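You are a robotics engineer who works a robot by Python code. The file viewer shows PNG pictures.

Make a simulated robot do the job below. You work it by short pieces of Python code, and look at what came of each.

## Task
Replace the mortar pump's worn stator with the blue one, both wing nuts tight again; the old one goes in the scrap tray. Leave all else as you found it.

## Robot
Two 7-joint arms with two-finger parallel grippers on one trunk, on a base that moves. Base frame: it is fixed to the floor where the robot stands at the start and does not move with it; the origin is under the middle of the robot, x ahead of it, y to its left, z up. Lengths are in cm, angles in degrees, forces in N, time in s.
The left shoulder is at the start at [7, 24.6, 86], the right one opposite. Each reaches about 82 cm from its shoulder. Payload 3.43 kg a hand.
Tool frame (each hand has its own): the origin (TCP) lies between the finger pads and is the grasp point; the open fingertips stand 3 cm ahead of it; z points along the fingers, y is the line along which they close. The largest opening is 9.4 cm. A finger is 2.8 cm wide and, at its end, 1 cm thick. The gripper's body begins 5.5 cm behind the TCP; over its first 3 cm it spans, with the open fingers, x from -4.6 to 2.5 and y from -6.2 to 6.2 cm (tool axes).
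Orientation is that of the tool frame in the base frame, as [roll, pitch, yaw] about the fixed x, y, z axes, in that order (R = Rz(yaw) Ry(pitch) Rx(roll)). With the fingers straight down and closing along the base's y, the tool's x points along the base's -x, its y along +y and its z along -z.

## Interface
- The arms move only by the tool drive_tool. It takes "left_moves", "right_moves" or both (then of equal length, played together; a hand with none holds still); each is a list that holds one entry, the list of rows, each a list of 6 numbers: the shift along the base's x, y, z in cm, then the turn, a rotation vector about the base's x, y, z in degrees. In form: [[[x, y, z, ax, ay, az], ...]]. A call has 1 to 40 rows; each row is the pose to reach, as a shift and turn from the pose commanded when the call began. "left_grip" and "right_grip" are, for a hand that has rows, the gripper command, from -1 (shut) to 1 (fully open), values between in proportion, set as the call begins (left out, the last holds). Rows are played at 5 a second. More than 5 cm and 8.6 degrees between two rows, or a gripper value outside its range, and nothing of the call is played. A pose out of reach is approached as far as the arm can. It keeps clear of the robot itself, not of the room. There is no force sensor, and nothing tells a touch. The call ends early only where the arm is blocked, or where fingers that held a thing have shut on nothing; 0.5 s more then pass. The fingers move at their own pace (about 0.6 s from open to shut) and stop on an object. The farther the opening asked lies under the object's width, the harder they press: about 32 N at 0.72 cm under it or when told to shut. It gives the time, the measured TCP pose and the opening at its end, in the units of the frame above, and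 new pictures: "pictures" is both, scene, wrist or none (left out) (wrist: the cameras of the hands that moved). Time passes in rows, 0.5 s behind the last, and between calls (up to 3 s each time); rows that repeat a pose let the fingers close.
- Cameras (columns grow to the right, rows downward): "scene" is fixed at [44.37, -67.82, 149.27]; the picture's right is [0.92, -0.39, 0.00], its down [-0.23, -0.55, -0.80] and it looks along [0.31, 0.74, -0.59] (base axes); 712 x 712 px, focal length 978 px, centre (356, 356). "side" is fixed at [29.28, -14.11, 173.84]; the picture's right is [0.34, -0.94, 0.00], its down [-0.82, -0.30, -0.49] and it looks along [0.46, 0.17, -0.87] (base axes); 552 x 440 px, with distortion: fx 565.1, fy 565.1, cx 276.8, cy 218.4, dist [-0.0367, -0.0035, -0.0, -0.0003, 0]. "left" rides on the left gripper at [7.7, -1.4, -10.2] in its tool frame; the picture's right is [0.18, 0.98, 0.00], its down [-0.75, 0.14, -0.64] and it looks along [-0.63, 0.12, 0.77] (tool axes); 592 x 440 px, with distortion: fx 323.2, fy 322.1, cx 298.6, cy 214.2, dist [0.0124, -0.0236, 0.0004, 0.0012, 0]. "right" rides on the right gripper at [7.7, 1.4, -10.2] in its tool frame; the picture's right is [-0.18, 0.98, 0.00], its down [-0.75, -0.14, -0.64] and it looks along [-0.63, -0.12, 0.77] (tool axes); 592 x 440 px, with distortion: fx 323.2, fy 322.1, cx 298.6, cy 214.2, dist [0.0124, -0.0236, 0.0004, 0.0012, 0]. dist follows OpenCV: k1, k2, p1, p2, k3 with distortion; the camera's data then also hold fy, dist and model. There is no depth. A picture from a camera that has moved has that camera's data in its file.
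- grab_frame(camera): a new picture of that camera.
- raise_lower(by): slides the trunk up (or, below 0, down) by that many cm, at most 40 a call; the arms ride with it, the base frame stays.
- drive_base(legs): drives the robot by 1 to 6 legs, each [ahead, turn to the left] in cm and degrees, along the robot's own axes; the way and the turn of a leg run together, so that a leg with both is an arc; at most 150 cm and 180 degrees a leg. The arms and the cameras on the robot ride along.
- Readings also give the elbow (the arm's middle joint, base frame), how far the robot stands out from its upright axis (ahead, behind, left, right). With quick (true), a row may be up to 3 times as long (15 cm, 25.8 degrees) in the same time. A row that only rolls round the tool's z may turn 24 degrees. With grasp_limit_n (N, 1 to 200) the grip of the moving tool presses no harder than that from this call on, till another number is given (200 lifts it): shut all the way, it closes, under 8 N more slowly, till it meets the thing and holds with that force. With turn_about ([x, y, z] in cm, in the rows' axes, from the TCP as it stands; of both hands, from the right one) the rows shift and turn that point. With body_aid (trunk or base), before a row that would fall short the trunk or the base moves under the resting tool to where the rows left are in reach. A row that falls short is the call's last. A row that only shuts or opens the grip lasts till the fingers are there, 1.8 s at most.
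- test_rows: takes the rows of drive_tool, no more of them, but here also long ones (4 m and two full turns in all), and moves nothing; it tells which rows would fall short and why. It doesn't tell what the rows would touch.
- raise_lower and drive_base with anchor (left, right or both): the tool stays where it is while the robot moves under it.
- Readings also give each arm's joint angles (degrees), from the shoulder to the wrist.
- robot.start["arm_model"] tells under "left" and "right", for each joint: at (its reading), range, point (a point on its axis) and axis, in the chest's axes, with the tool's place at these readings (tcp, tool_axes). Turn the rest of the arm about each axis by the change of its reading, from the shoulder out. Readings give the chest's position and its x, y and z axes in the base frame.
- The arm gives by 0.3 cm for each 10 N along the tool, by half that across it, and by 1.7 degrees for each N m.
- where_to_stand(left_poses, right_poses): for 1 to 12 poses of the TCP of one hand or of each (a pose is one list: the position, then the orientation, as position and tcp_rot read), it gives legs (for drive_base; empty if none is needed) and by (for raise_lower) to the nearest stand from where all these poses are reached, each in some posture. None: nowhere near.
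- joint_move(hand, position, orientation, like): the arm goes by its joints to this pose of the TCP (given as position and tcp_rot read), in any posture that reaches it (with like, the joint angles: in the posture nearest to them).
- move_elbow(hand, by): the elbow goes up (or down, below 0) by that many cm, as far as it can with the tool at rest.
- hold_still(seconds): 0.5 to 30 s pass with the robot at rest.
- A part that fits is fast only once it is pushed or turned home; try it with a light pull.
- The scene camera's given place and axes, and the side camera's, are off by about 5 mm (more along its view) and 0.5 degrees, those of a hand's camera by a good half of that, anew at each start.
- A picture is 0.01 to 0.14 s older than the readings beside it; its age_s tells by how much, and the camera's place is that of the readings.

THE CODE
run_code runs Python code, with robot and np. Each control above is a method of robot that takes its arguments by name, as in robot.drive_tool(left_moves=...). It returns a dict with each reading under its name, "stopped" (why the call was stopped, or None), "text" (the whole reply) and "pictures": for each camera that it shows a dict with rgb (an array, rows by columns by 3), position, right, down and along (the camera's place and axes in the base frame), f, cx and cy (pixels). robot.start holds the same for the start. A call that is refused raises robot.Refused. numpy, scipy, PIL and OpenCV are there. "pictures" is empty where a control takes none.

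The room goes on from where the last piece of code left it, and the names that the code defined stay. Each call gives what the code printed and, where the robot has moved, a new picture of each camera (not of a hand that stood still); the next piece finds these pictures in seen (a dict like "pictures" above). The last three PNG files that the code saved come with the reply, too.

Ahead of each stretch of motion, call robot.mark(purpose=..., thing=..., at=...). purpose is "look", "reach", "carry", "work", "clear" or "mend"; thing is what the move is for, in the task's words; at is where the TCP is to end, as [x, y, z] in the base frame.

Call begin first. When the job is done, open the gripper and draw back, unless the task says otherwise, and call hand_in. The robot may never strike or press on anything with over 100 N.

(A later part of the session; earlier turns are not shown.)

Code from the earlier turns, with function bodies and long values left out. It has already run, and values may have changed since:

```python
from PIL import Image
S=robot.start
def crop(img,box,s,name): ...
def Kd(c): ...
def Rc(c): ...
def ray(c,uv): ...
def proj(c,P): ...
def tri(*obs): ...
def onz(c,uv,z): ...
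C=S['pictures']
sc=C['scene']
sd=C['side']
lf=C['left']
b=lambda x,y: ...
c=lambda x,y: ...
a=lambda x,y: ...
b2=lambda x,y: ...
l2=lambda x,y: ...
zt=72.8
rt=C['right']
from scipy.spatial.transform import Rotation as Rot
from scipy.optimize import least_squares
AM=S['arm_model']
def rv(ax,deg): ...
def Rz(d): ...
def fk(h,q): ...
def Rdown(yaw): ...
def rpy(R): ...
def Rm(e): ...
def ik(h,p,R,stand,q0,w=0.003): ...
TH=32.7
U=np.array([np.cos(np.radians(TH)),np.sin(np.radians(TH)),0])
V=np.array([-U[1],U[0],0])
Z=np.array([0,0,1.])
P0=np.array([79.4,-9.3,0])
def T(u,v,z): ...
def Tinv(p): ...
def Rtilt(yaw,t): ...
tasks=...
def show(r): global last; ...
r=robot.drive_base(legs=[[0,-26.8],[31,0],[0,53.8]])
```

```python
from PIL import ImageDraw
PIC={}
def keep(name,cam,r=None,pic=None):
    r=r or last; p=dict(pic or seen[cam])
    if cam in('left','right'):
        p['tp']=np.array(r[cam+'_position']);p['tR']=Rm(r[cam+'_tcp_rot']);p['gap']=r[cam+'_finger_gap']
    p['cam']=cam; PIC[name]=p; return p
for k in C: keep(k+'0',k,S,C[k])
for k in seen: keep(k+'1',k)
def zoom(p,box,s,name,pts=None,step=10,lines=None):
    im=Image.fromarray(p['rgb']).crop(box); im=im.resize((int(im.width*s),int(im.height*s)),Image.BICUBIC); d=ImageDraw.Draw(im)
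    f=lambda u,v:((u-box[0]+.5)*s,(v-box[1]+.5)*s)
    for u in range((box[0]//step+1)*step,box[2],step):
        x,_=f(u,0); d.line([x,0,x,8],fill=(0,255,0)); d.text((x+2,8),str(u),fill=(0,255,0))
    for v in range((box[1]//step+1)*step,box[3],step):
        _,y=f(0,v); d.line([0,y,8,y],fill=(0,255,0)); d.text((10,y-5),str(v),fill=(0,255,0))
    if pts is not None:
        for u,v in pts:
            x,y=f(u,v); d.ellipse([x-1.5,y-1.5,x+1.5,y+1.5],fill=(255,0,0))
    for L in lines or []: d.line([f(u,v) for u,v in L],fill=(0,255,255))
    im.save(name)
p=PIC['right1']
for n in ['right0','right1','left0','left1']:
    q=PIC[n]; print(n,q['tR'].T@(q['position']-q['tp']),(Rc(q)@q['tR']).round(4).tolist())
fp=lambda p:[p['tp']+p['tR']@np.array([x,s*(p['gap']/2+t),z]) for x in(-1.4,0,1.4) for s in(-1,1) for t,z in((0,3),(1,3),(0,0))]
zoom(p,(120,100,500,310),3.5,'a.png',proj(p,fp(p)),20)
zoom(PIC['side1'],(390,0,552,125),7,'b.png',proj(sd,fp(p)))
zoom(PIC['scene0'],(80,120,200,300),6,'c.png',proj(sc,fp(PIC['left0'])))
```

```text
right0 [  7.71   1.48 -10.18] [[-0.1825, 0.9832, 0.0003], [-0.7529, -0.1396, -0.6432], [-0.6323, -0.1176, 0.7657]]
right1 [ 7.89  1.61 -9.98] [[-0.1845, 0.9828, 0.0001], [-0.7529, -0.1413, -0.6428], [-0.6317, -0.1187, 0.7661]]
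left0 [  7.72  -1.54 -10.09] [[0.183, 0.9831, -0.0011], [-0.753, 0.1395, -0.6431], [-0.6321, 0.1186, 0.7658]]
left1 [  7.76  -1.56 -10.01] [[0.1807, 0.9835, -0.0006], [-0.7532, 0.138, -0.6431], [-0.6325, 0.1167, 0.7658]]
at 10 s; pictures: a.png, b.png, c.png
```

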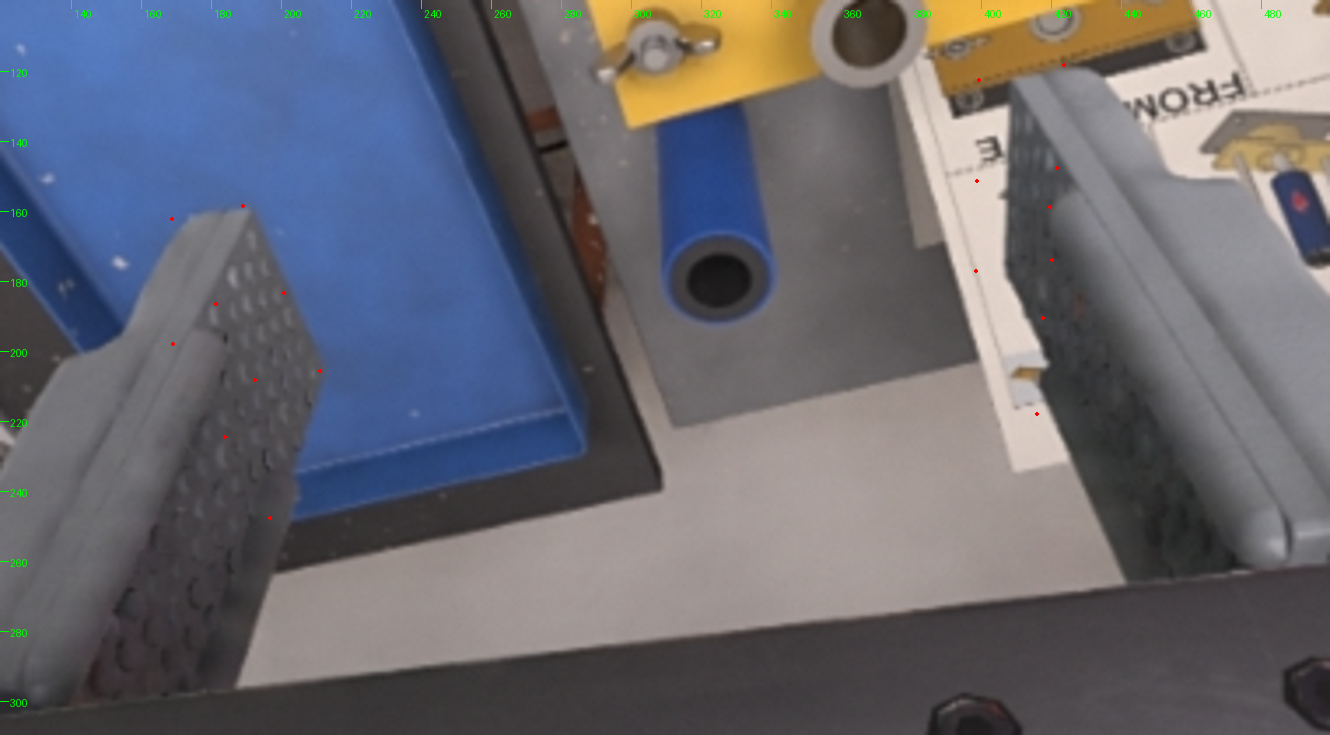

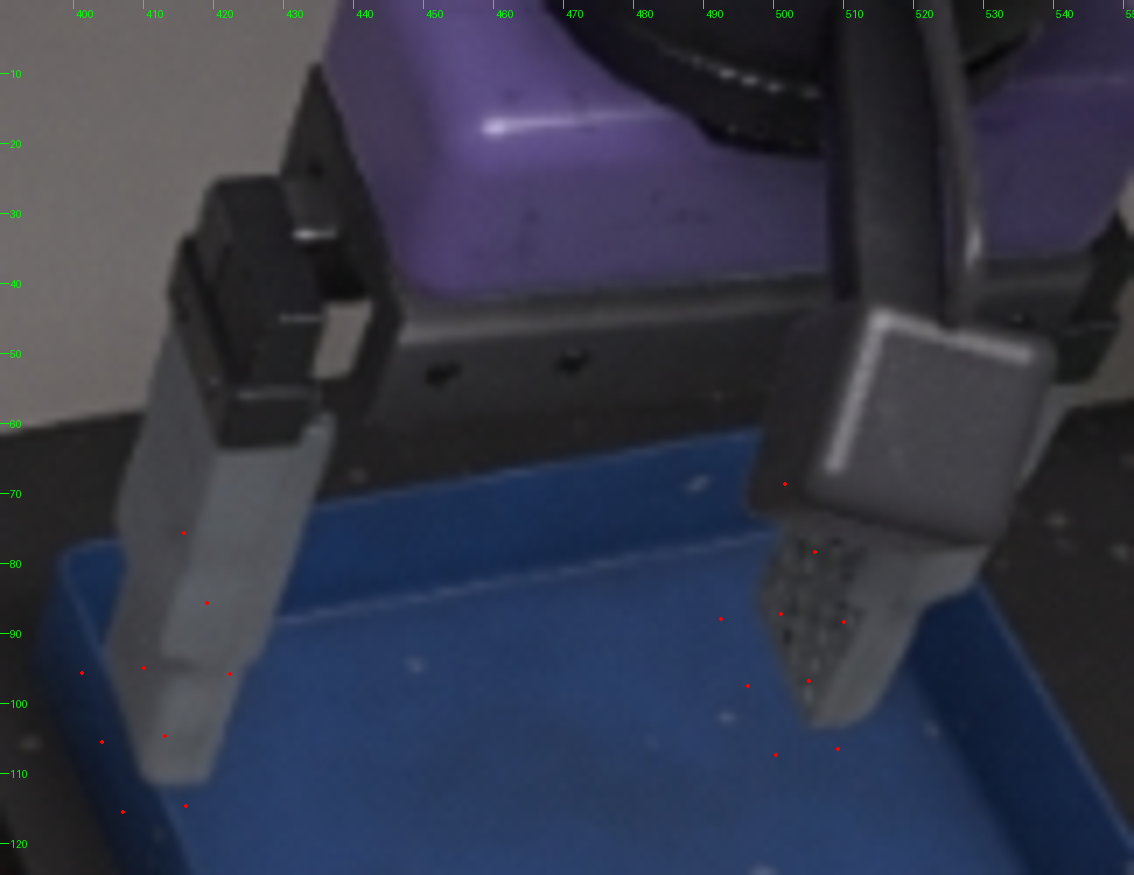

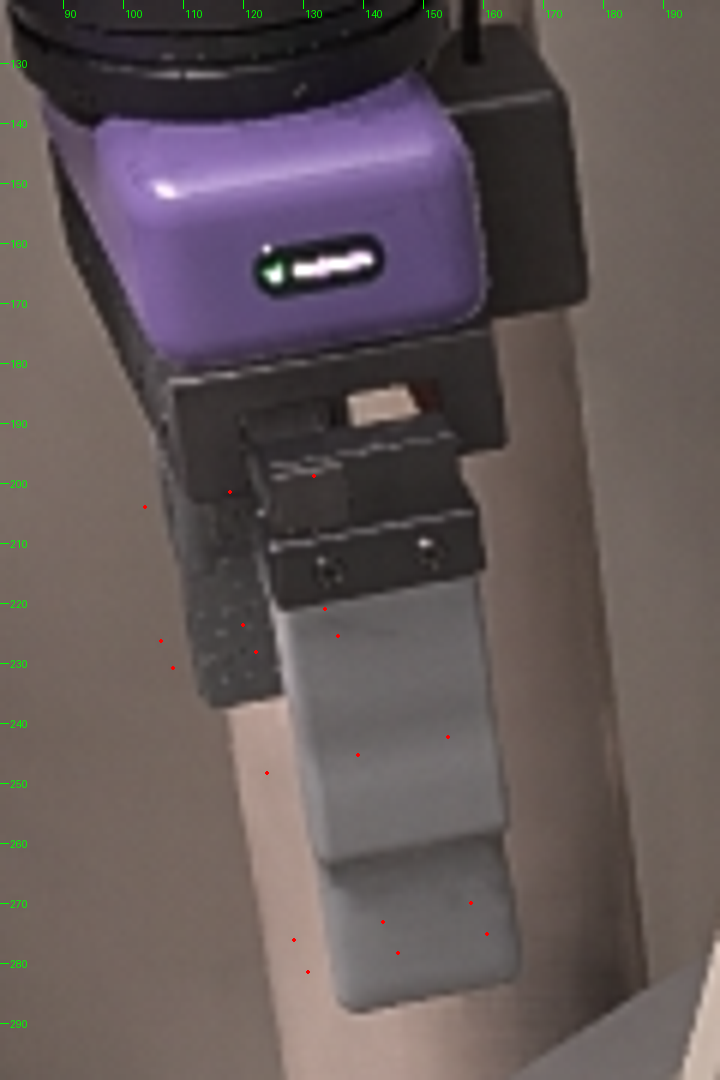

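```python
from scipy.spatial.transform import Slerp
CAMP={'right':np.array([7.7,1.43,-10.2]),'left':np.array([7.7,-1.43,-10.2])}
def _cr(s):
    al=np.array([-0.6322,-0.1178*s,0.7658]);al/=np.linalg.norm(al);ri=np.array([-0.1832*s,0.9831,0]);ri-=al*(ri@al);ri/=np.linalg.norm(ri);return np.array([ri,np.cross(al,ri),al])
CAMR={'right':_cr(1),'left':_cr(-1)}
def tcp_cam(p,h):
    R=Rc(p).T@CAMR[h]; return np.array(p['position'])-R@CAMP[h],R
CMD={}
for h in('left','right'):
    a_,R_=tcp_cam(PIC[h+'1'],h); print(h,a_,rpy(R_),PIC[h+'1']['tp'],'| start',tcp_cam(PIC[h+'0'],h)[0],PIC[h+'0']['tp'])
    CMD[h]=((a_+PIC[h+'1']['tp'])/2,Rdown(26.6))
def path(h,wps,v=4.0,w=8.0,blend=4.0,n=None,start=None):
    p0,R0=start or CMD[h]; P=[np.array(p0,float)];Rs=[R0]
    for p,R in wps: P.append(np.array(p,float));Rs.append(Rs[-1] if R is None else R)
    P=np.array(P);RR=Rot.from_matrix(np.array(Rs))
    d=[max(np.linalg.norm(P[i+1]-P[i])/v,np.degrees((RR[i+1]*RR[i].inv()).magnitude())/w,1e-3) for i in range(len(P)-1)]
    s=np.r_[0,np.cumsum(d)];L=s[-1]
    N=n or int(np.ceil(L+1.0))
    wt=np.ones(N)
    if N>=3: wt[0]=wt[-1]=.5
    ts=np.clip(np.cumsum(wt)/wt.sum()*L,0,L); sl=Slerp(s,RR); out=[]
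    for t in ts:
        p=np.array([np.interp(t,s,P[:,k]) for k in range(3)])
        for i in range(1,len(P)-1):
            b_=min(blend/v,d[i-1]/2,d[i]/2)
            if b_>0 and abs(t-s[i])<b_:
                p=p+((P[i+1]-P[i])/d[i]-(P[i]-P[i-1])/d[i-1])*(b_-abs(t-s[i]))**2/(4*b_)
        out.append((p,sl(t).as_matrix()))
    return out
def torows(h,poses):
    p0,R0=CMD[h];rows=[];prev=np.zeros(3)
    for p,R in poses:
        r_=Rot.from_matrix(R@R0.T).as_rotvec(degrees=True);a_=np.linalg.norm(r_)
        if a_>1e-6:
            alt=r_*(a_-360)/a_
            if np.linalg.norm(alt-prev)<np.linalg.norm(r_-prev): r_=alt
        prev=r_;rows.append([float(x) for x in np.r_[p-p0,r_].round(4)])
    return rows
def g(gap): return float(np.clip(gap/9.4*2-1,-1,1))
LOG=[]
def play(left=None,right=None,lg=None,rg=None,test=False,quiet=False,**kw):
    ps={k:list(x) for k,x in(('left',left),('right',right)) if x is not None}
    N=max(len(x) for x in ps.values())
    for k in ps: ps[k]+= [ps[k][-1]]*(N-len(ps[k]))
    args={k+'_moves':[torows(k,x)] for k,x in ps.items()}
    if test:
        r=robot.test_rows(**args); print(r['text']); return r
    if lg is not None: args['left_grip']=g(lg)
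    if rg is not None: args['right_grip']=g(rg)
    r=robot.drive_tool(**args,**kw)
    global last; last=r
    for k in ps:
        pm,Rm_=np.array(r[k+'_position']),Rm(r[k+'_tcp_rot'])
        e=pm-ps[k][-1][0];er=Rot.from_matrix(Rm_@ps[k][-1][1].T).as_rotvec(degrees=True)
        CMD[k]=ps[k][-1] if not r['stopped'] else (pm,Rm_)
        ec=tcp_cam(r['pictures'][k],k)[0]-ps[k][-1][0] if k in r['pictures'] else None
        LOG.append((k,r['t'],ps[k][-1],pm,Rm_))
        if not quiet: print(k,'t',r['t'],'pos',pm,'err',e,'camerr',ec,'rot',er,'gap',r[k+'_finger_gap'],'q',np.round(r[k+'_joint angles']))
    if r['stopped']: print('STOPPED',r['text']); raise RuntimeError(r['stopped'])
    return r
b=lambda x,y:(330+x/3-.5,290+y/3-.5)
print('studR',tri((sc,b(640,286)),(sd,c(806,436)),(PIC['right1'],(306.5,114))))
ps=path('right',[(T(0,-7.3,106),Rdown(TH-90))])
play(right=ps,test=True)
```

```text
left [ 70.7   26.25 133.86] [ 179.96    0.1  -153.45] [ 70.69  26.41 134.05] | start [ 56.52  16.84 103.85] [ 56.54  16.94 103.96]
right [ 74.44 -18.26 129.36] [-180.     -0.02 -153.48] [ 74.7  -18.33 129.58] | start [ 40.11 -24.7   99.46] [ 40.12 -24.75  99.48]
studR (array([ 83.23, -15.16,  99.56]), [0.24, 0.47, 0.55])
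every row is in reach
at 10 s; pictures: scene, side
```

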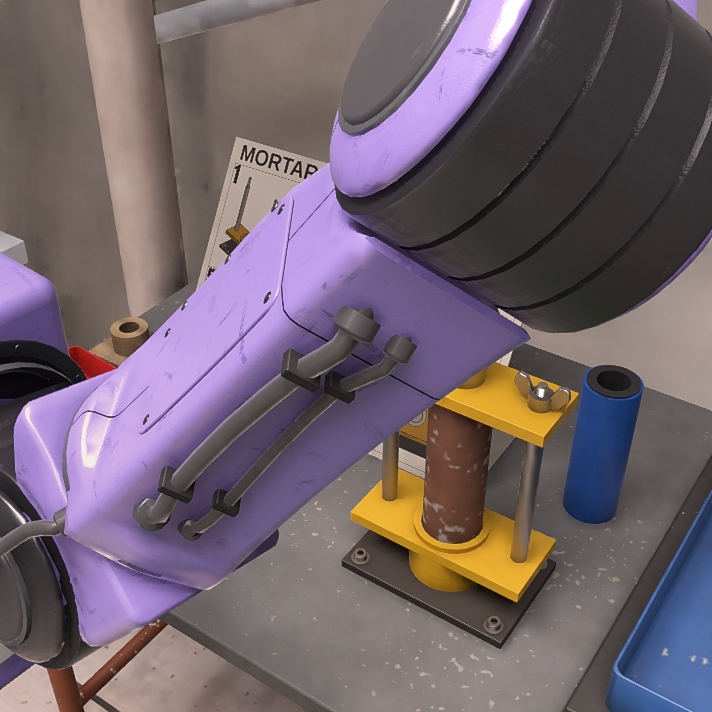

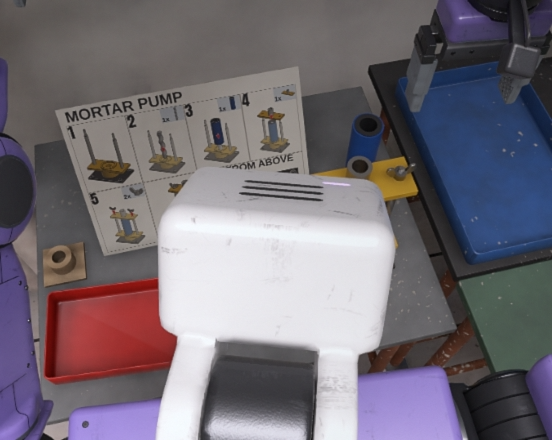

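```python
for h in('left','right'): CMD[h]=(tcp_cam(PIC[h+'1'],h)[0],Rdown(26.55))
ps=path('right',[(T(0,-7.3,106),Rdown(TH-90))])
robot.mark(purpose='reach',thing='right wing nut',at=T(0,-7.3,100.7).tolist())
r=play(right=ps,rg=4.0,pictures='wrist')
```

```text
right t 13.3 pos [ 83.65 -15.57 106.11] err [ 0.31 -0.13  0.11] camerr [ 0.05 -0.04  0.06] rot [-0.02  0.22 -0.1 ] gap 4.06 q [146.  43.  35. 104. -29. -88. 146.]
at 13 s; pictures: scene, right, side
```

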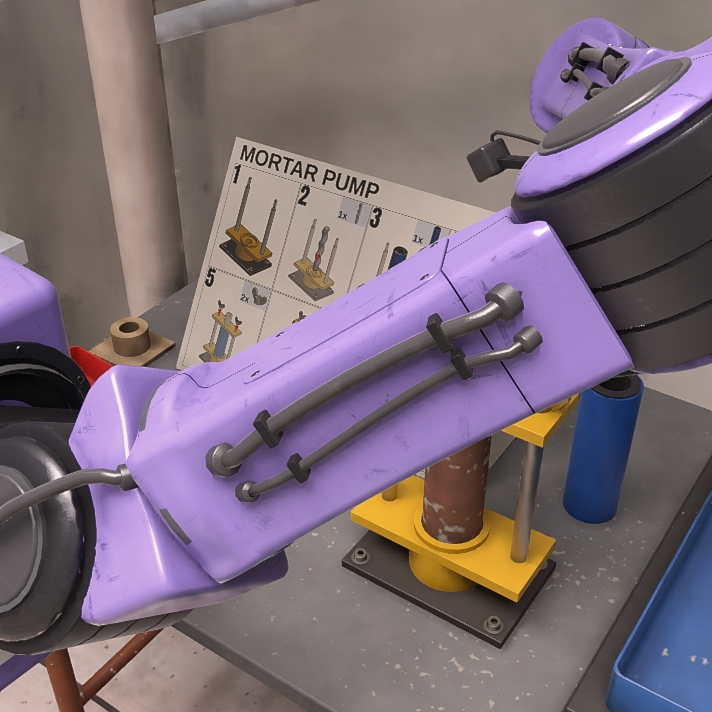

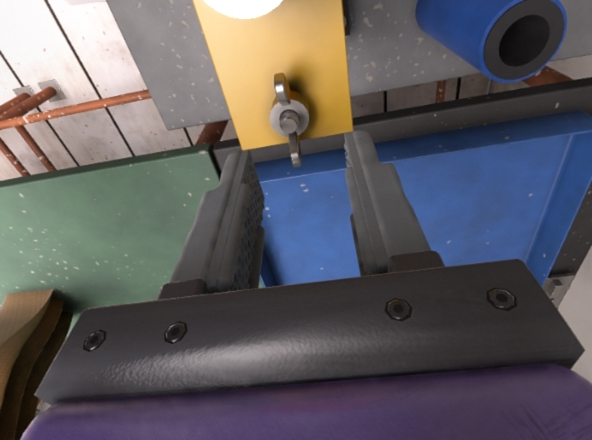

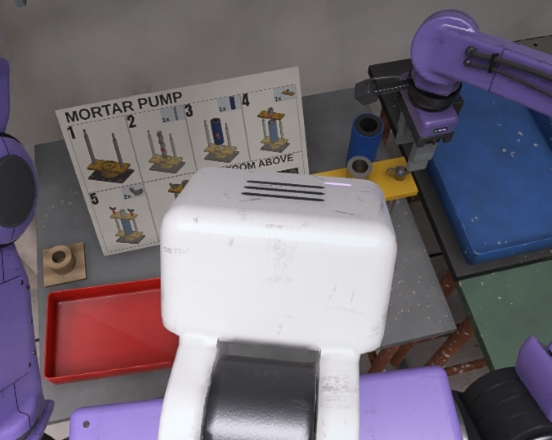

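```python
for k in seen: keep(k+'2',k)
zoom(PIC['right2'],(215,60,395,230),6,'a.png')
zoom(PIC['right1'],(270,0,460,200),6,'b.png')
zoom(PIC['side2'],(370,110,460,205),10,'c.png')
```

```text
at 13 s; pictures: a.png, b.png, c.png
```

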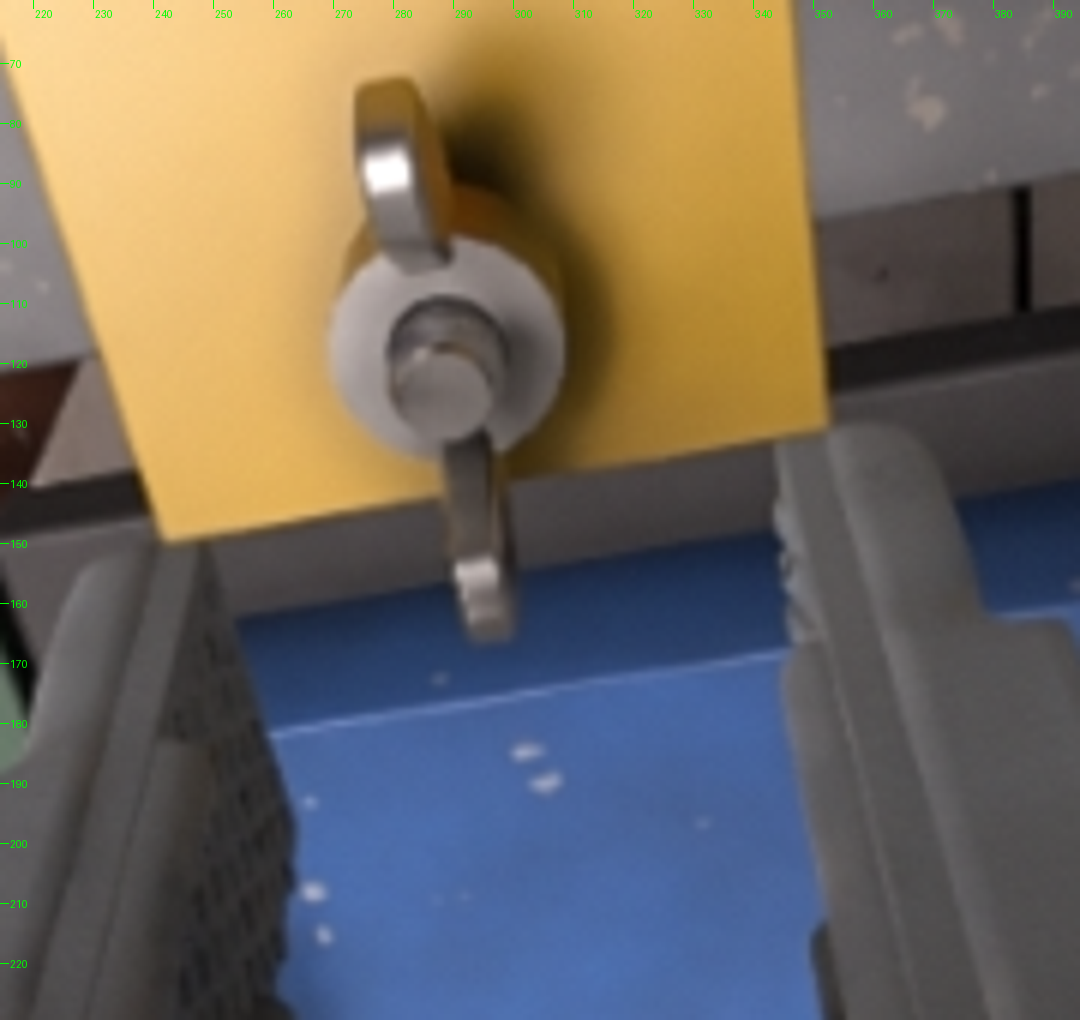

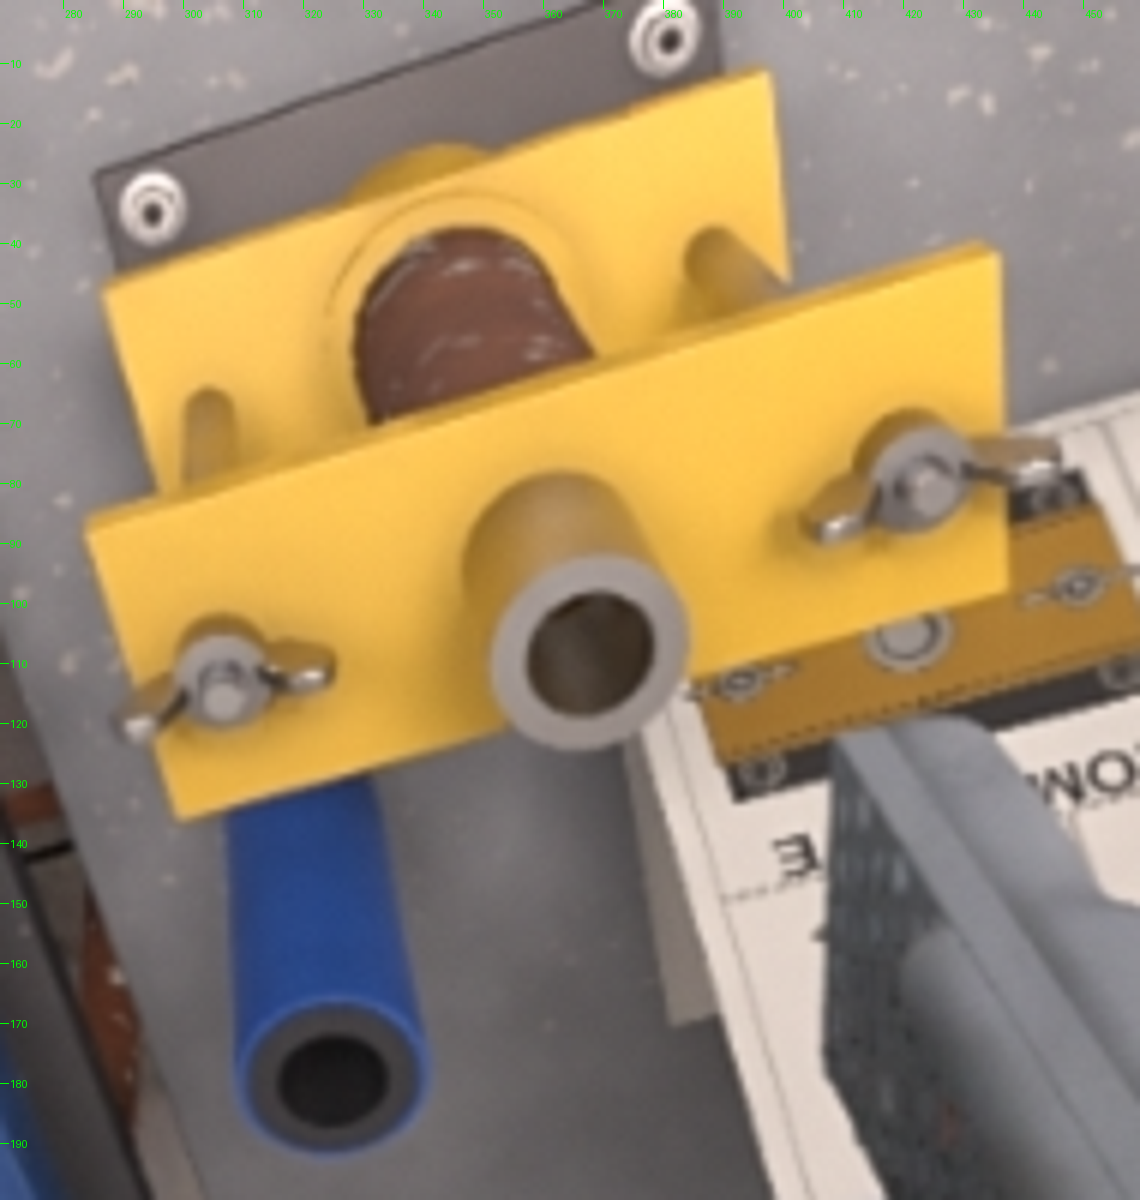

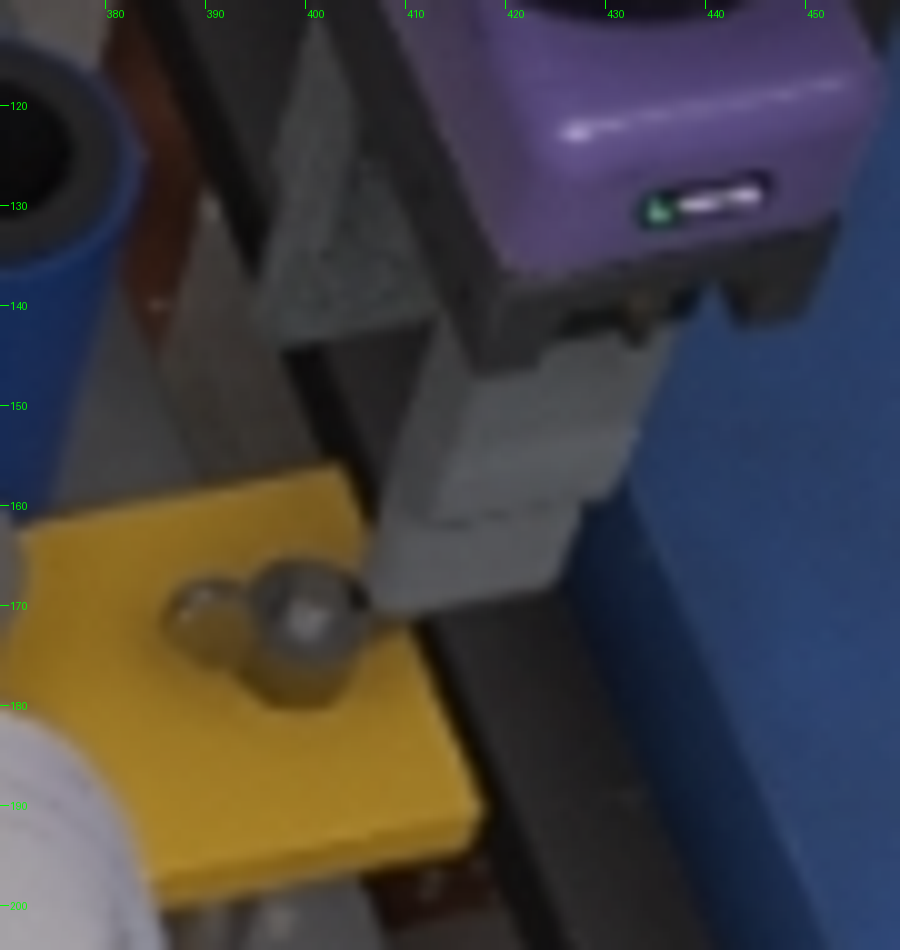

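```python
zoom(PIC['left1'],(150,100,460,230),4.5,'a.png')
zoom(PIC['right2'],(405,0,585,100),6,'b.png')
zoom(PIC['right1'],(150,100,460,230),4.5,'c.png')
```

```text
at 13 s; pictures: a.png, b.png, c.png
```

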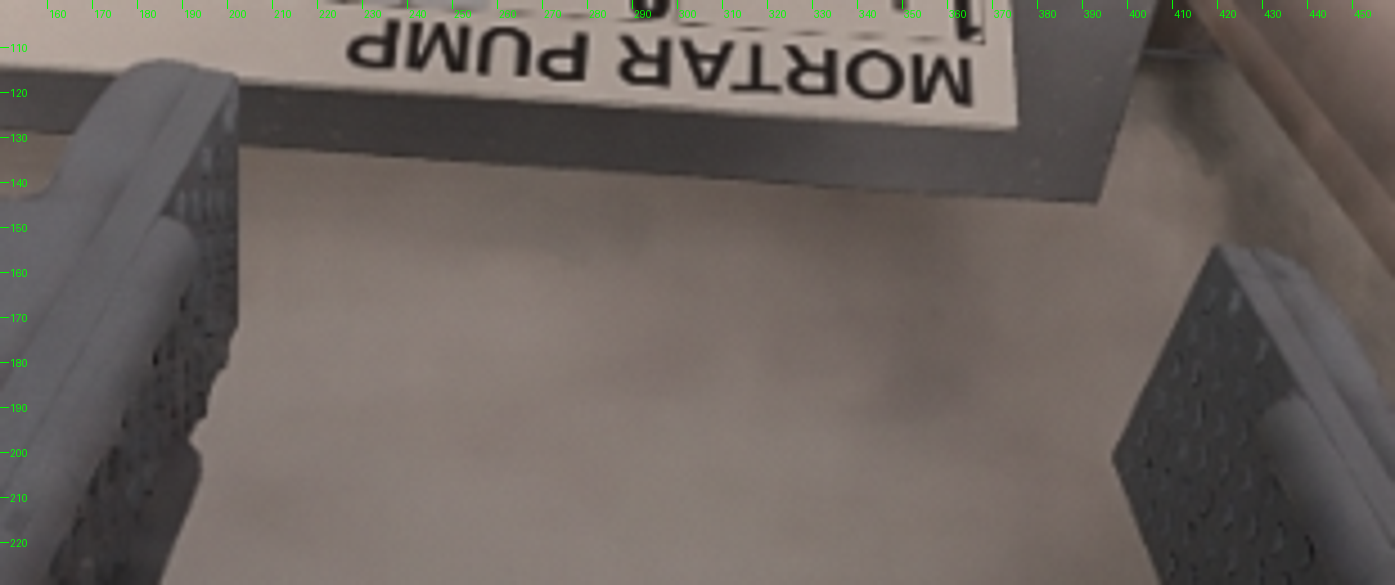

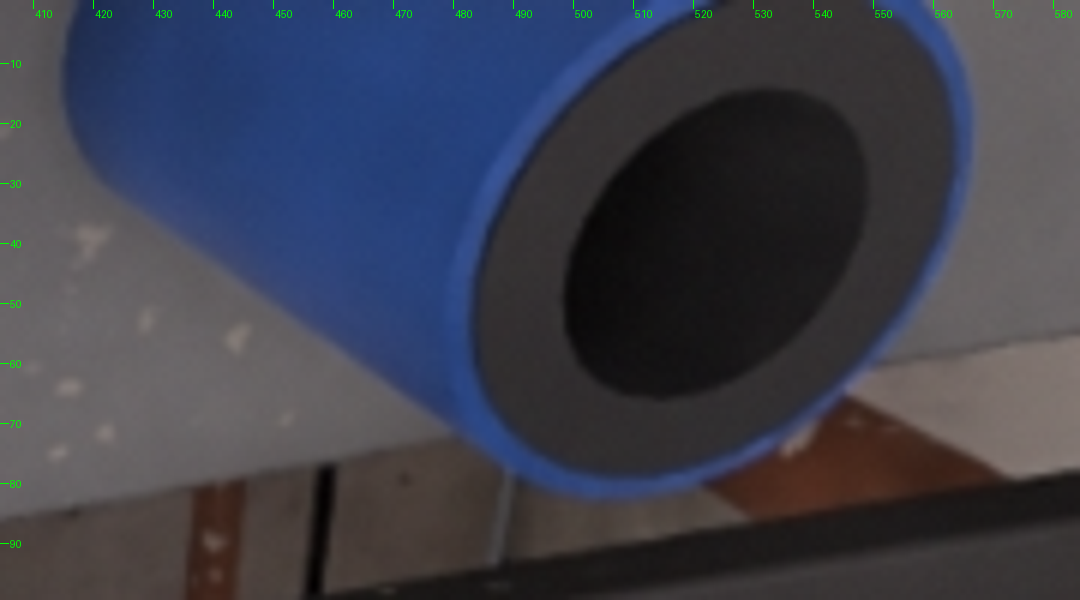

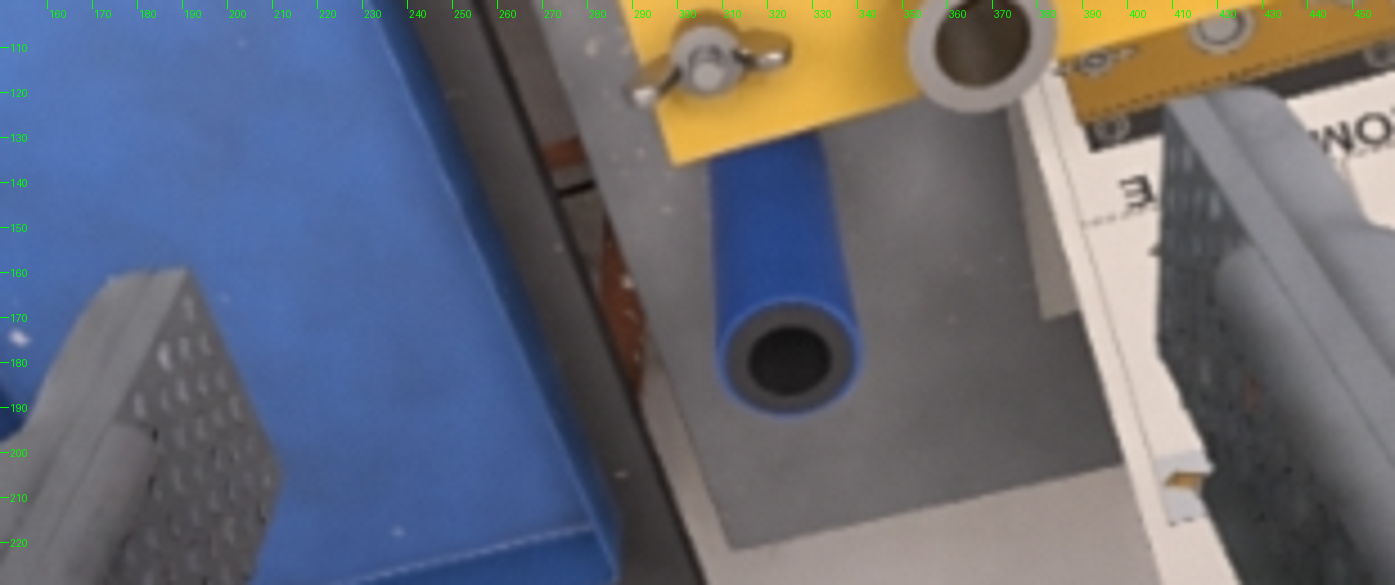

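```python
def Zc(x0,y0,s): return lambda x,y:(x0+x/s-.5,y0+y/s-.5)
r2=Zc(215,60,6);r1=Zc(270,0,6);s2=Zc(370,110,10);l1=Zc(150,100,4.5);r2b=Zc(405,0,6);s1=Zc(390,0,7);sc0=Zc(80,120,6)
nA=Zc(360,305,14);nB=Zc(505,360,14);nC=Zc(285,145,8);a=Zc(0,290,4)
OBS=[]
def ob(n,**k):
    for p,uv in k.items(): OBS.append((n,p,np.array(uv,float)))
ob('spout',scene0=b(413,114),side0=nC(600,171),right1=r1(591,653))
ob('studL',scene0=nA(477,330),right1=r1(927,486))
ob('studR',scene0=nB(532,347),right1=r1(221,696),right2=r2(443,393))
ob('hubR',right1=r1(222,685),right2=r2(447,350),scene0=nB(515,463))
ob('hubL',right1=r1(920,477),scene0=nA(470,440))
ob('blue',scene0=b(850,273),side0=c(673,260),right1=r1(333,1081),right2=r2b(713,242))
ob('c1',scene0=b(73,211),side0=c(423,616),right1=r1(1001,254))
ob('c2',scene0=b(641,442),side0=nC(1066,368),right1=r1(86,533),right2=r2(163,544))
ob('c3',scene0=nB(1040,462),side0=nC(952,89),right1=r1(180,823),right2=r2(831,427))
ob('c4',scene0=nA(490,265),side0=nC(77,262),right1=r1(1009,590))
ob('low1',scene0=b(63,664),side0=c(406,821),right1=r1(773,73),left0=l2(212,286))
ob('low2',scene0=b(563,912),side0=c(792,741),right1=r1(103,291))
ob('base1',scene0=b(36,812),side0=c(418,904),left0=l2(228,217))
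ob('base2',scene0=b(512,1059),side0=c(780,826),right1=r1(93,178))
ob('bolt1',scene0=b(91,787),side0=c(441,866),right1=r1(669,39),left0=l2(215,250))
ob('bolt2',scene0=b(492,992),side0=c(746,803),right1=r1(152,213))
ob('holdc',scene0=a(531,327),side0=b2(346,232),left0=l2(917,131))
ob('cardBL',scene0=a(704,312),left0=l2(860,219))
ob('cardTL',scene0=(236,136.5),side0=(55,110),left1=l1(1018,129))
ob('cardTR',scene0=(551.5,228),side0=c(392,26),left1=(74.5,109),right1=(409.5,234.5))
ob('tabFR',side0=(456,331),right0=(281,256),right2=(166,129))
ob('tabBR',side0=c(645,103),right1=l1(731,550))
ob('tabBL',side0=(35,146),left1=l1(1098,203),left0=l2(1060,481))
FOB=[] # (picture, picture that gives hand pose, sx, sy, uv)
for pic,L in (('right1',[(1,-1,l1(189,267)),(-1,-1,l1(282,472)),(1,1,l1(1164,101)),(-1,1,l1(1158,352))]),
 ('right2',[(1,-1,r2(205,541)),(-1,-1,r2(298,828)),(1,1,r2(775,442))]),
 ('left1',[(1,-1,l1(238,75)),(-1,-1,l1(239,326)),(1,1,l1(1217,244)),(-1,1,l1(1111,457))])):
    for sx,sy,uv in L: FOB.append((pic,pic,sx,sy,np.array(uv)))
FOB+=[('side1','right1',1,1,np.array(s1(209,784))),('side1','right1',1,-1,np.array(s1(808,728))),('side2','right2',1,1,np.array(s2(268,352))),('scene0','left0',1,1,np.array(sc0(203,711)))]
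CN=['scene','side','left','right']
CAL={k:np.zeros(6) for k in CN}
def cal(p,d=None):
    d=CAL[p['cam']] if d is None else d
    R=Rc(p);q=dict(p);q['position']=np.array(p['position'])+R.T@d[:3]
    R2=Rot.from_rotvec(np.radians(d[3:])).as_matrix()@R;q['right'],q['down'],q['along']=R2;return q
def struct(m):
    x,y,th,zf,hl,hw,sv,zs,zh,zsp=m;u=Rz(th)[:,0];v=Rz(th)[:,1];o=np.array([x,y,0])
    return dict(c1=o-hw*u+hl*v+zf*Z,c2=o-hw*u-hl*v+zf*Z,c3=o+hw*u-hl*v+zf*Z,c4=o+hw*u+hl*v+zf*Z,studL=o+sv*v+zs*Z,studR=o-sv*v+zs*Z,hubL=o+sv*v+zh*Z,hubR=o-sv*v+zh*Z,spout=o+zsp*Z)
def BA(verbose=True):
    global M,W,FP
    m0=np.array([79.4,-9.2,32.7,97.3,9.25,3.5,7.3,99.5,98.6,102.4])
    free=sorted({n for n,_,_ in OBS}-set(struct(m0)))
    f0=np.array([tri(*[(PIC[p],uv) for n,p,uv in OBS if n==k])[0] for k in free])
    x0=np.r_[np.zeros(24),m0,[1.4,3,0],f0.ravel()]
    def res(x,lab=False):
        D={k:x[6*i:6*i+6] for i,k in enumerate(CN)};Wp=struct(x[24:34]);Wp.update(zip(free,x[37:].reshape(-1,3)));wf,zf,go=x[34:37]
        cs={p:cal(PIC[p],D[PIC[p]['cam']]) for p in {o[1] for o in OBS}|{o[0] for o in FOB}}
        out=[];labs=[]
        for p in cs:
            oo=[o for o in OBS if o[1]==p];ff=[o for o in FOB if o[0]==p];Ps=[Wp[o[0]] for o in oo]
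            for _,hp,sx,sy,_ in ff:
                t,R=tcp_cam(PIC[hp],PIC[hp]['cam']);Ps.append(t+R@[sx*wf,sy*(PIC[hp]['gap']/2+go),zf])
            e=proj(cs[p],Ps)-np.array([o[2] for o in oo]+[o[4] for o in ff]);out.append(e.ravel()/.5)
            labs+=list(zip([(p,o[0]) for o in oo]+[(p,o[2],o[3]) for o in ff],e))
        for k in CN: out.append(D[k]/(np.array([.5,.5,.8,.5,.5,.5]) if k in('scene','side') else np.array([.25,.25,.4,.3,.3,.3])))
        out.append([(wf-1.4)/.1,(zf-3)/.1,go/.05])
        return (labs,Wp,D) if lab else np.concatenate(out)
    r=least_squares(res,x0,loss='soft_l1',f_scale=2)
    labs,W,D=res(r.x,True);CAL.update(D);M=r.x[24:34];FP=r.x[34:37]
    sd_=np.sqrt(np.diag(np.linalg.inv(r.jac.T@r.jac)))
    for i,k in enumerate(CN): print(k,D[k],'+-',sd_[6*i:6*i+6])
    print('M',M,'+-',sd_[24:34],'finger',FP)
    if verbose:
        for k in W: print(k,W[k])
    print([(l,e.round(1).tolist()) for l,e in labs if np.linalg.norm(e)>1.1])
BA()
```

```text
scene [-0.65 -0.23  0.41 -0.26 -0.02 -0.05] +- [0.17 0.23 0.14 0.13 0.11 0.08]
side [-0.59  0.28  0.08  0.23 -0.04 -0.18] +- [0.16 0.16 0.16 0.1  0.09 0.08]
left [-0.52 -0.1   0.45 -0.04 -0.21  0.03] +- [0.03 0.07 0.1  0.12 0.1  0.08]
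right [-0.1  -0.28  0.27 -0.13  0.03 -0.05] +- [0.02 0.07 0.1  0.07 0.07 0.08]
M [ 78.61  -8.99  32.83  98.04   9.18   3.42   7.18 100.2   99.36 103.06] +- [0.02 0.03 0.12 0.12 0.02 0.02 0.02 0.12 0.12 0.12] finger [1.36 2.93 0.05]
c1 [70.76 -3.13 98.04]
c2 [ 80.72 -18.56  98.04]
c3 [ 86.46 -14.86  98.04]
c4 [76.5   0.58 98.04]
studL [ 74.72  -2.96 100.2 ]
studR [ 82.51 -15.03 100.2 ]
hubL [74.72 -2.96 99.36]
hubR [ 82.51 -15.03  99.36]
spout [ 78.61  -8.99 103.06]
base1 [68.81 -4.59 74.49]
base2 [ 78.47 -19.68  74.66]
blue [96.74 -7.05 90.69]
bolt1 [70.59 -5.18 75.57]
bolt2 [ 78.73 -17.81  75.55]
cardBL [61.75 34.12 74.11]
cardTL [ 74.42  42.53 100.04]
cardTR [ 97.43   7.28 100.18]
holdc [56.29 34.9  74.53]
low1 [70.35 -3.42 79.91]
low2 [ 80.22 -18.82  79.74]
tabBL [80.57 61.79 73.57]
tabBR [121.75  -1.09  73.09]
tabFR [ 70.35 -33.65  73.14]
[(('right1', 'studL'), [1.1, 1.2]), (('right1', -1, -1), [0.5, 1.2]), (('right1', -1, 1), [-0.3, -1.5]), (('right0', 'tabFR'), [-1.9, 0.5])]
at 13 s; pictures: none, as the robot has not moved
```

```python
TH=32.8;U=Rz(TH)[:,0];V=Rz(TH)[:,1];P0=np.array([M[0],M[1],0])
wa=tri((cal(PIC['right2']),r2(386,170)),(cal(PIC['right1']),r1(312,677)),(cal(PIC['scene0']),nB(245,165)))
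wb=tri((cal(PIC['right2']),r2(485,605)),(cal(PIC['right1']),r1(135,727)),(cal(PIC['scene0']),nB(850,390)))
print(wa,wb,np.degrees(np.arctan2(*(wa[0]-wb[0])[1::-1])))
NR=W['studR'].copy();NR[2]=101.4
ps=path('right',[(NR+[0,0,2.8],None),(NR,None)],v=2)
r=play(right=ps,pictures='wrist')
```

```text
(array([ 81.43, -13.39, 100.65]), [0.1, 0.11, 0.11]) (array([ 83.5 , -16.63, 100.66]), [0.06, 0.12, 0.12]) 122.61443335358594
right t 14.5 pos [ 82.81 -15.09 101.46] err [ 0.3  -0.06  0.06] camerr [ 0.26 -0.09  0.04] rot [-0.33  0.14 -0.1 ] gap 4.06 q [142.  43.  33. 107. -35. -80. 145.]
at 14 s; pictures: scene, right, side
```

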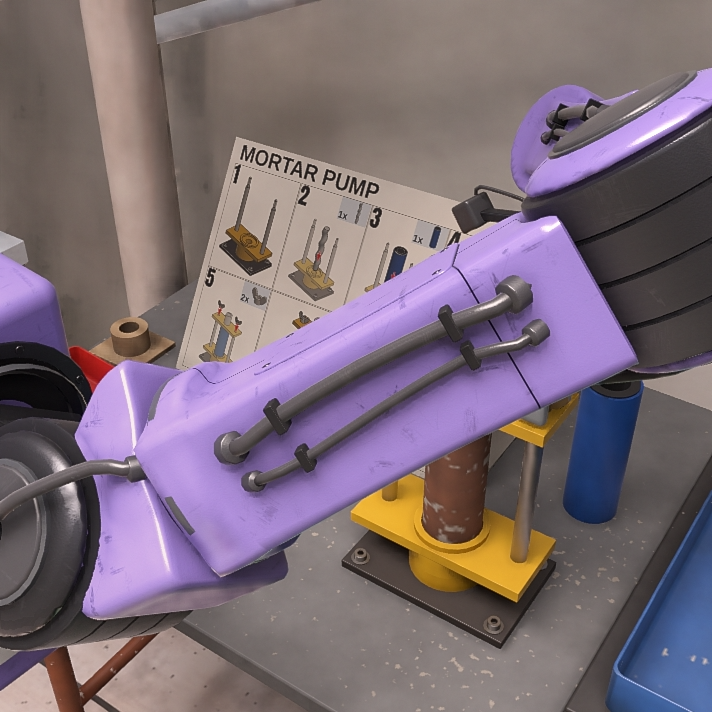

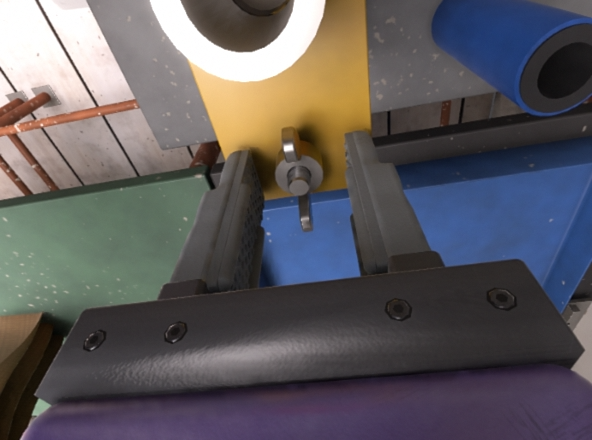

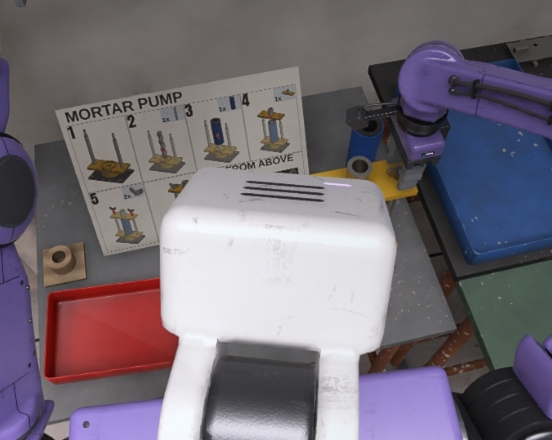

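```python
for k in seen: keep(k+'3',k)
print(tcp_cam(seen['right'],'right')[0],tcp_cam(r['pictures']['right'],'right')[0],r['right_position'],CMD['right'][0], tcp_cam(PIC['right2'],'right')[0])
print(rpy(tcp_cam(seen['right'],'right')[1]),r['right_tcp_rot'])
def fkw(r,h):
    p,R,_=fk(h,np.array(r[h+'_joint angles']));A=np.array(r['chest axes']).T
    return np.array(r['chest position'])+A@p,rpy(A@R)
print(fkw(r,'right'),r['chest position'],r['robot x, y, heading'])
p=cal(PIC['right3'])
zoom(p,(215,100,395,250),6,'a.png',proj(p,[W[k] for k in('studR','hubR','c2','c3')]))
zoom(PIC['scene3'],(490,380,590,450),10,'b.png',proj(cal(PIC['scene3']),fp(PIC['right3'])))
zoom(PIC['side3'],(370,130,450,210),10,'c.png',proj(cal(PIC['side3']),fp(PIC['right3'])))
```

```text
[ 82.76 -15.12 101.44] [ 82.76 -15.12 101.44] [82.81, -15.09, 101.46] [ 82.51 -15.03 101.4 ] [ 83.4  -15.49 106.06]
[-179.91    0.05  122.72] [-179.7, 0.2, 122.6]
(array([ 82.72, -15.12, 101.61]), array([-179.83,    0.1 ,  122.7 ])) [27.63, -14.23, 115.88] [27.69, -14.2, 26.6]
at 14 s; pictures: a.png, b.png, c.png
```

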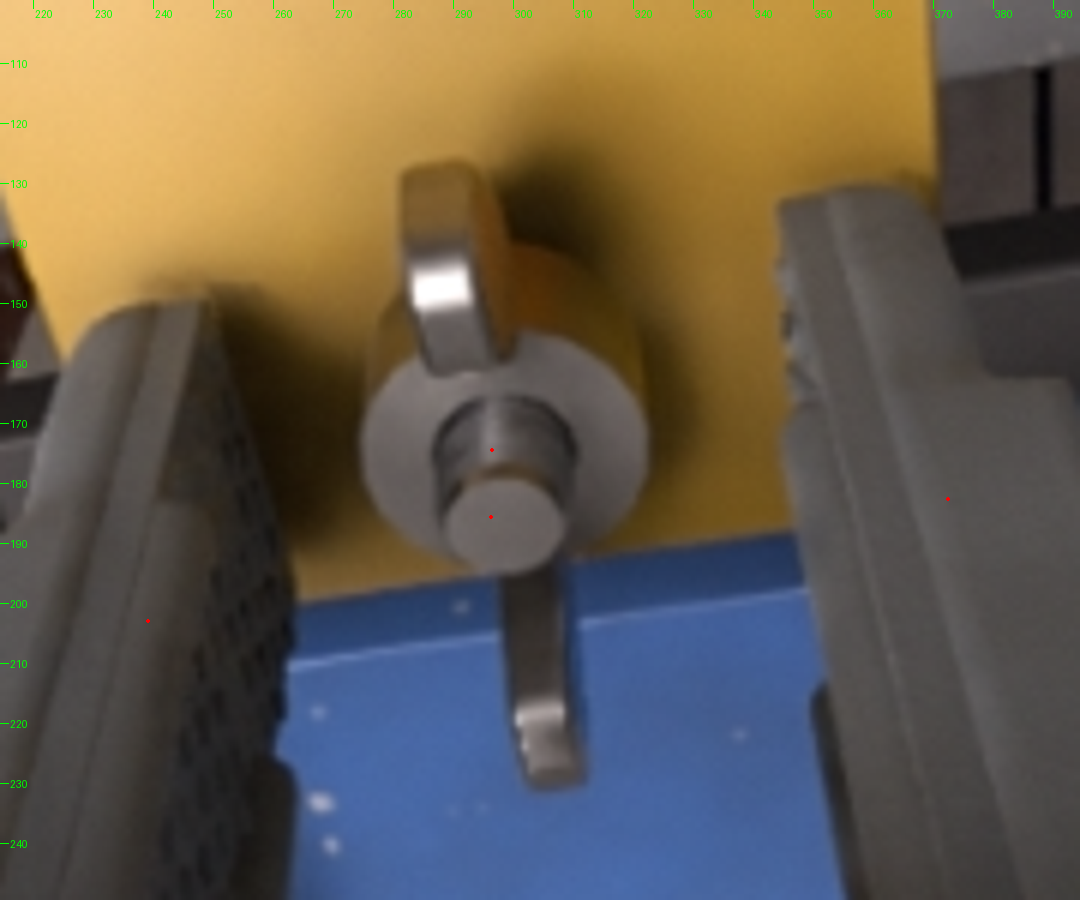

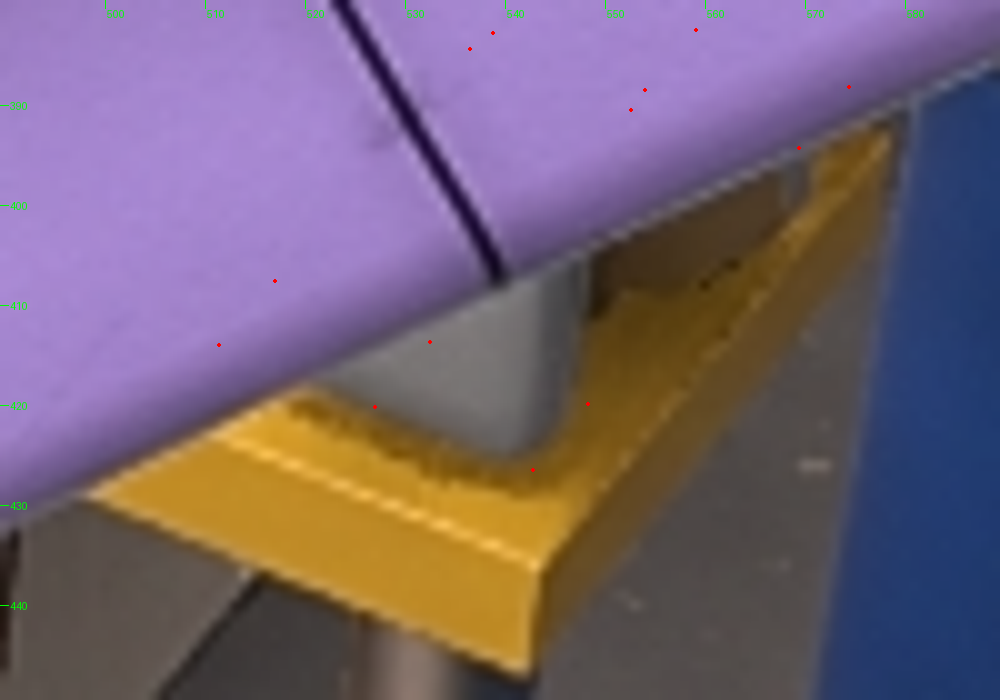

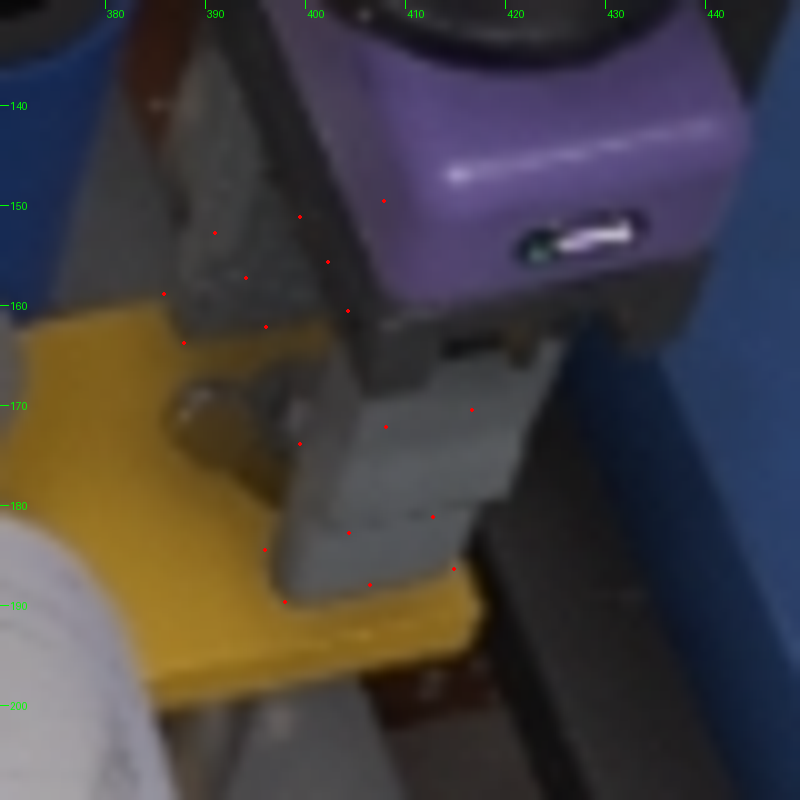

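```python
off=np.mean([[.26,-.07,.22],[.31,-.13,.11],[.3,-.06,.06],[0,0,0],[.05,-.04,.06],[.26,-.09,.04]],0);print(off)
def setpose(p,t,R=None):
    h=p['cam']; R=tcp_cam(p,h)[1] if R is None else R
    p['position']=t+R@CAMP[h];p['right'],p['down'],p['along']=CAMR[h]@R.T;p['tp']=t;p['tR']=R
cm={'right1':tcp_cam(PIC['right1'],'right')[0],'right2':LOG[0][2][0],'right3':LOG[1][2][0]}
for k,v in cm.items():
    p=PIC[k]; setpose(p,(4*(v+off)+p['tp']+tcp_cam(p,'right')[0])/6)
CMD['right']=(CMD['right'][0]+off,Rz(-0.08)@CMD['right'][1])
def kp(name,h,wc=4,pic=None):
    p=keep(name,h,pic=pic); setpose(p,(wc*CMD[h][0]+p['tp']+tcp_cam(p,h)[0])/(wc+2)); return p
r3=Zc(215,100,6)
ob('studR',right3=r3(505,525));ob('hubR',right3=r3(505,449));ob('tabFR',right3=(162.5,149))
BA(False);print(W['studR'],W['studL'],W['blue'],CMD['right'][0])
```

```text
[ 0.2  -0.07  0.08]
scene [-0.45 -0.15  0.18 -0.28  0.05 -0.06] +- [0.17 0.22 0.13 0.13 0.1  0.08]
side [-0.53  0.02 -0.08  0.37 -0.04 -0.13] +- [0.15 0.15 0.16 0.1  0.09 0.08]
left [-0.51 -0.11  0.44 -0.04 -0.18  0.07] +- [0.03 0.07 0.09 0.12 0.1  0.08]
right [-0.09 -0.24  0.27 -0.29  0.03 -0.01] +- [0.02 0.06 0.1  0.06 0.07 0.07]
M [ 78.73  -9.03  32.84  97.96   9.22   3.43   7.2  100.14  99.25 103.  ] +- [0.02 0.03 0.12 0.11 0.02 0.02 0.02 0.11 0.12 0.12] finger [1.36 2.94 0.05]
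[(('right3', 'hubR'), [0.5, 1.0]), (('right3', 'tabFR'), [-1.2, -0.9]), (('right1', 'studL'), [1.1, 1.2]), (('right1', -1, -1), [0.4, 1.1]), (('right1', -1, 1), [-0.4, -1.5]), (('side0', 'tabBL'), [-0.5, -1.0]), (('right2', 'tabFR'), [1.4, -0.2]), (('right0', 'tabFR'), [-2.9, 0.6])]
[ 82.64 -15.08 100.14] [ 74.83  -2.98 100.14] [96.96 -7.03 90.54] [ 82.7  -15.09 101.48]
at 14 s; pictures: none, as the robot has not moved
```

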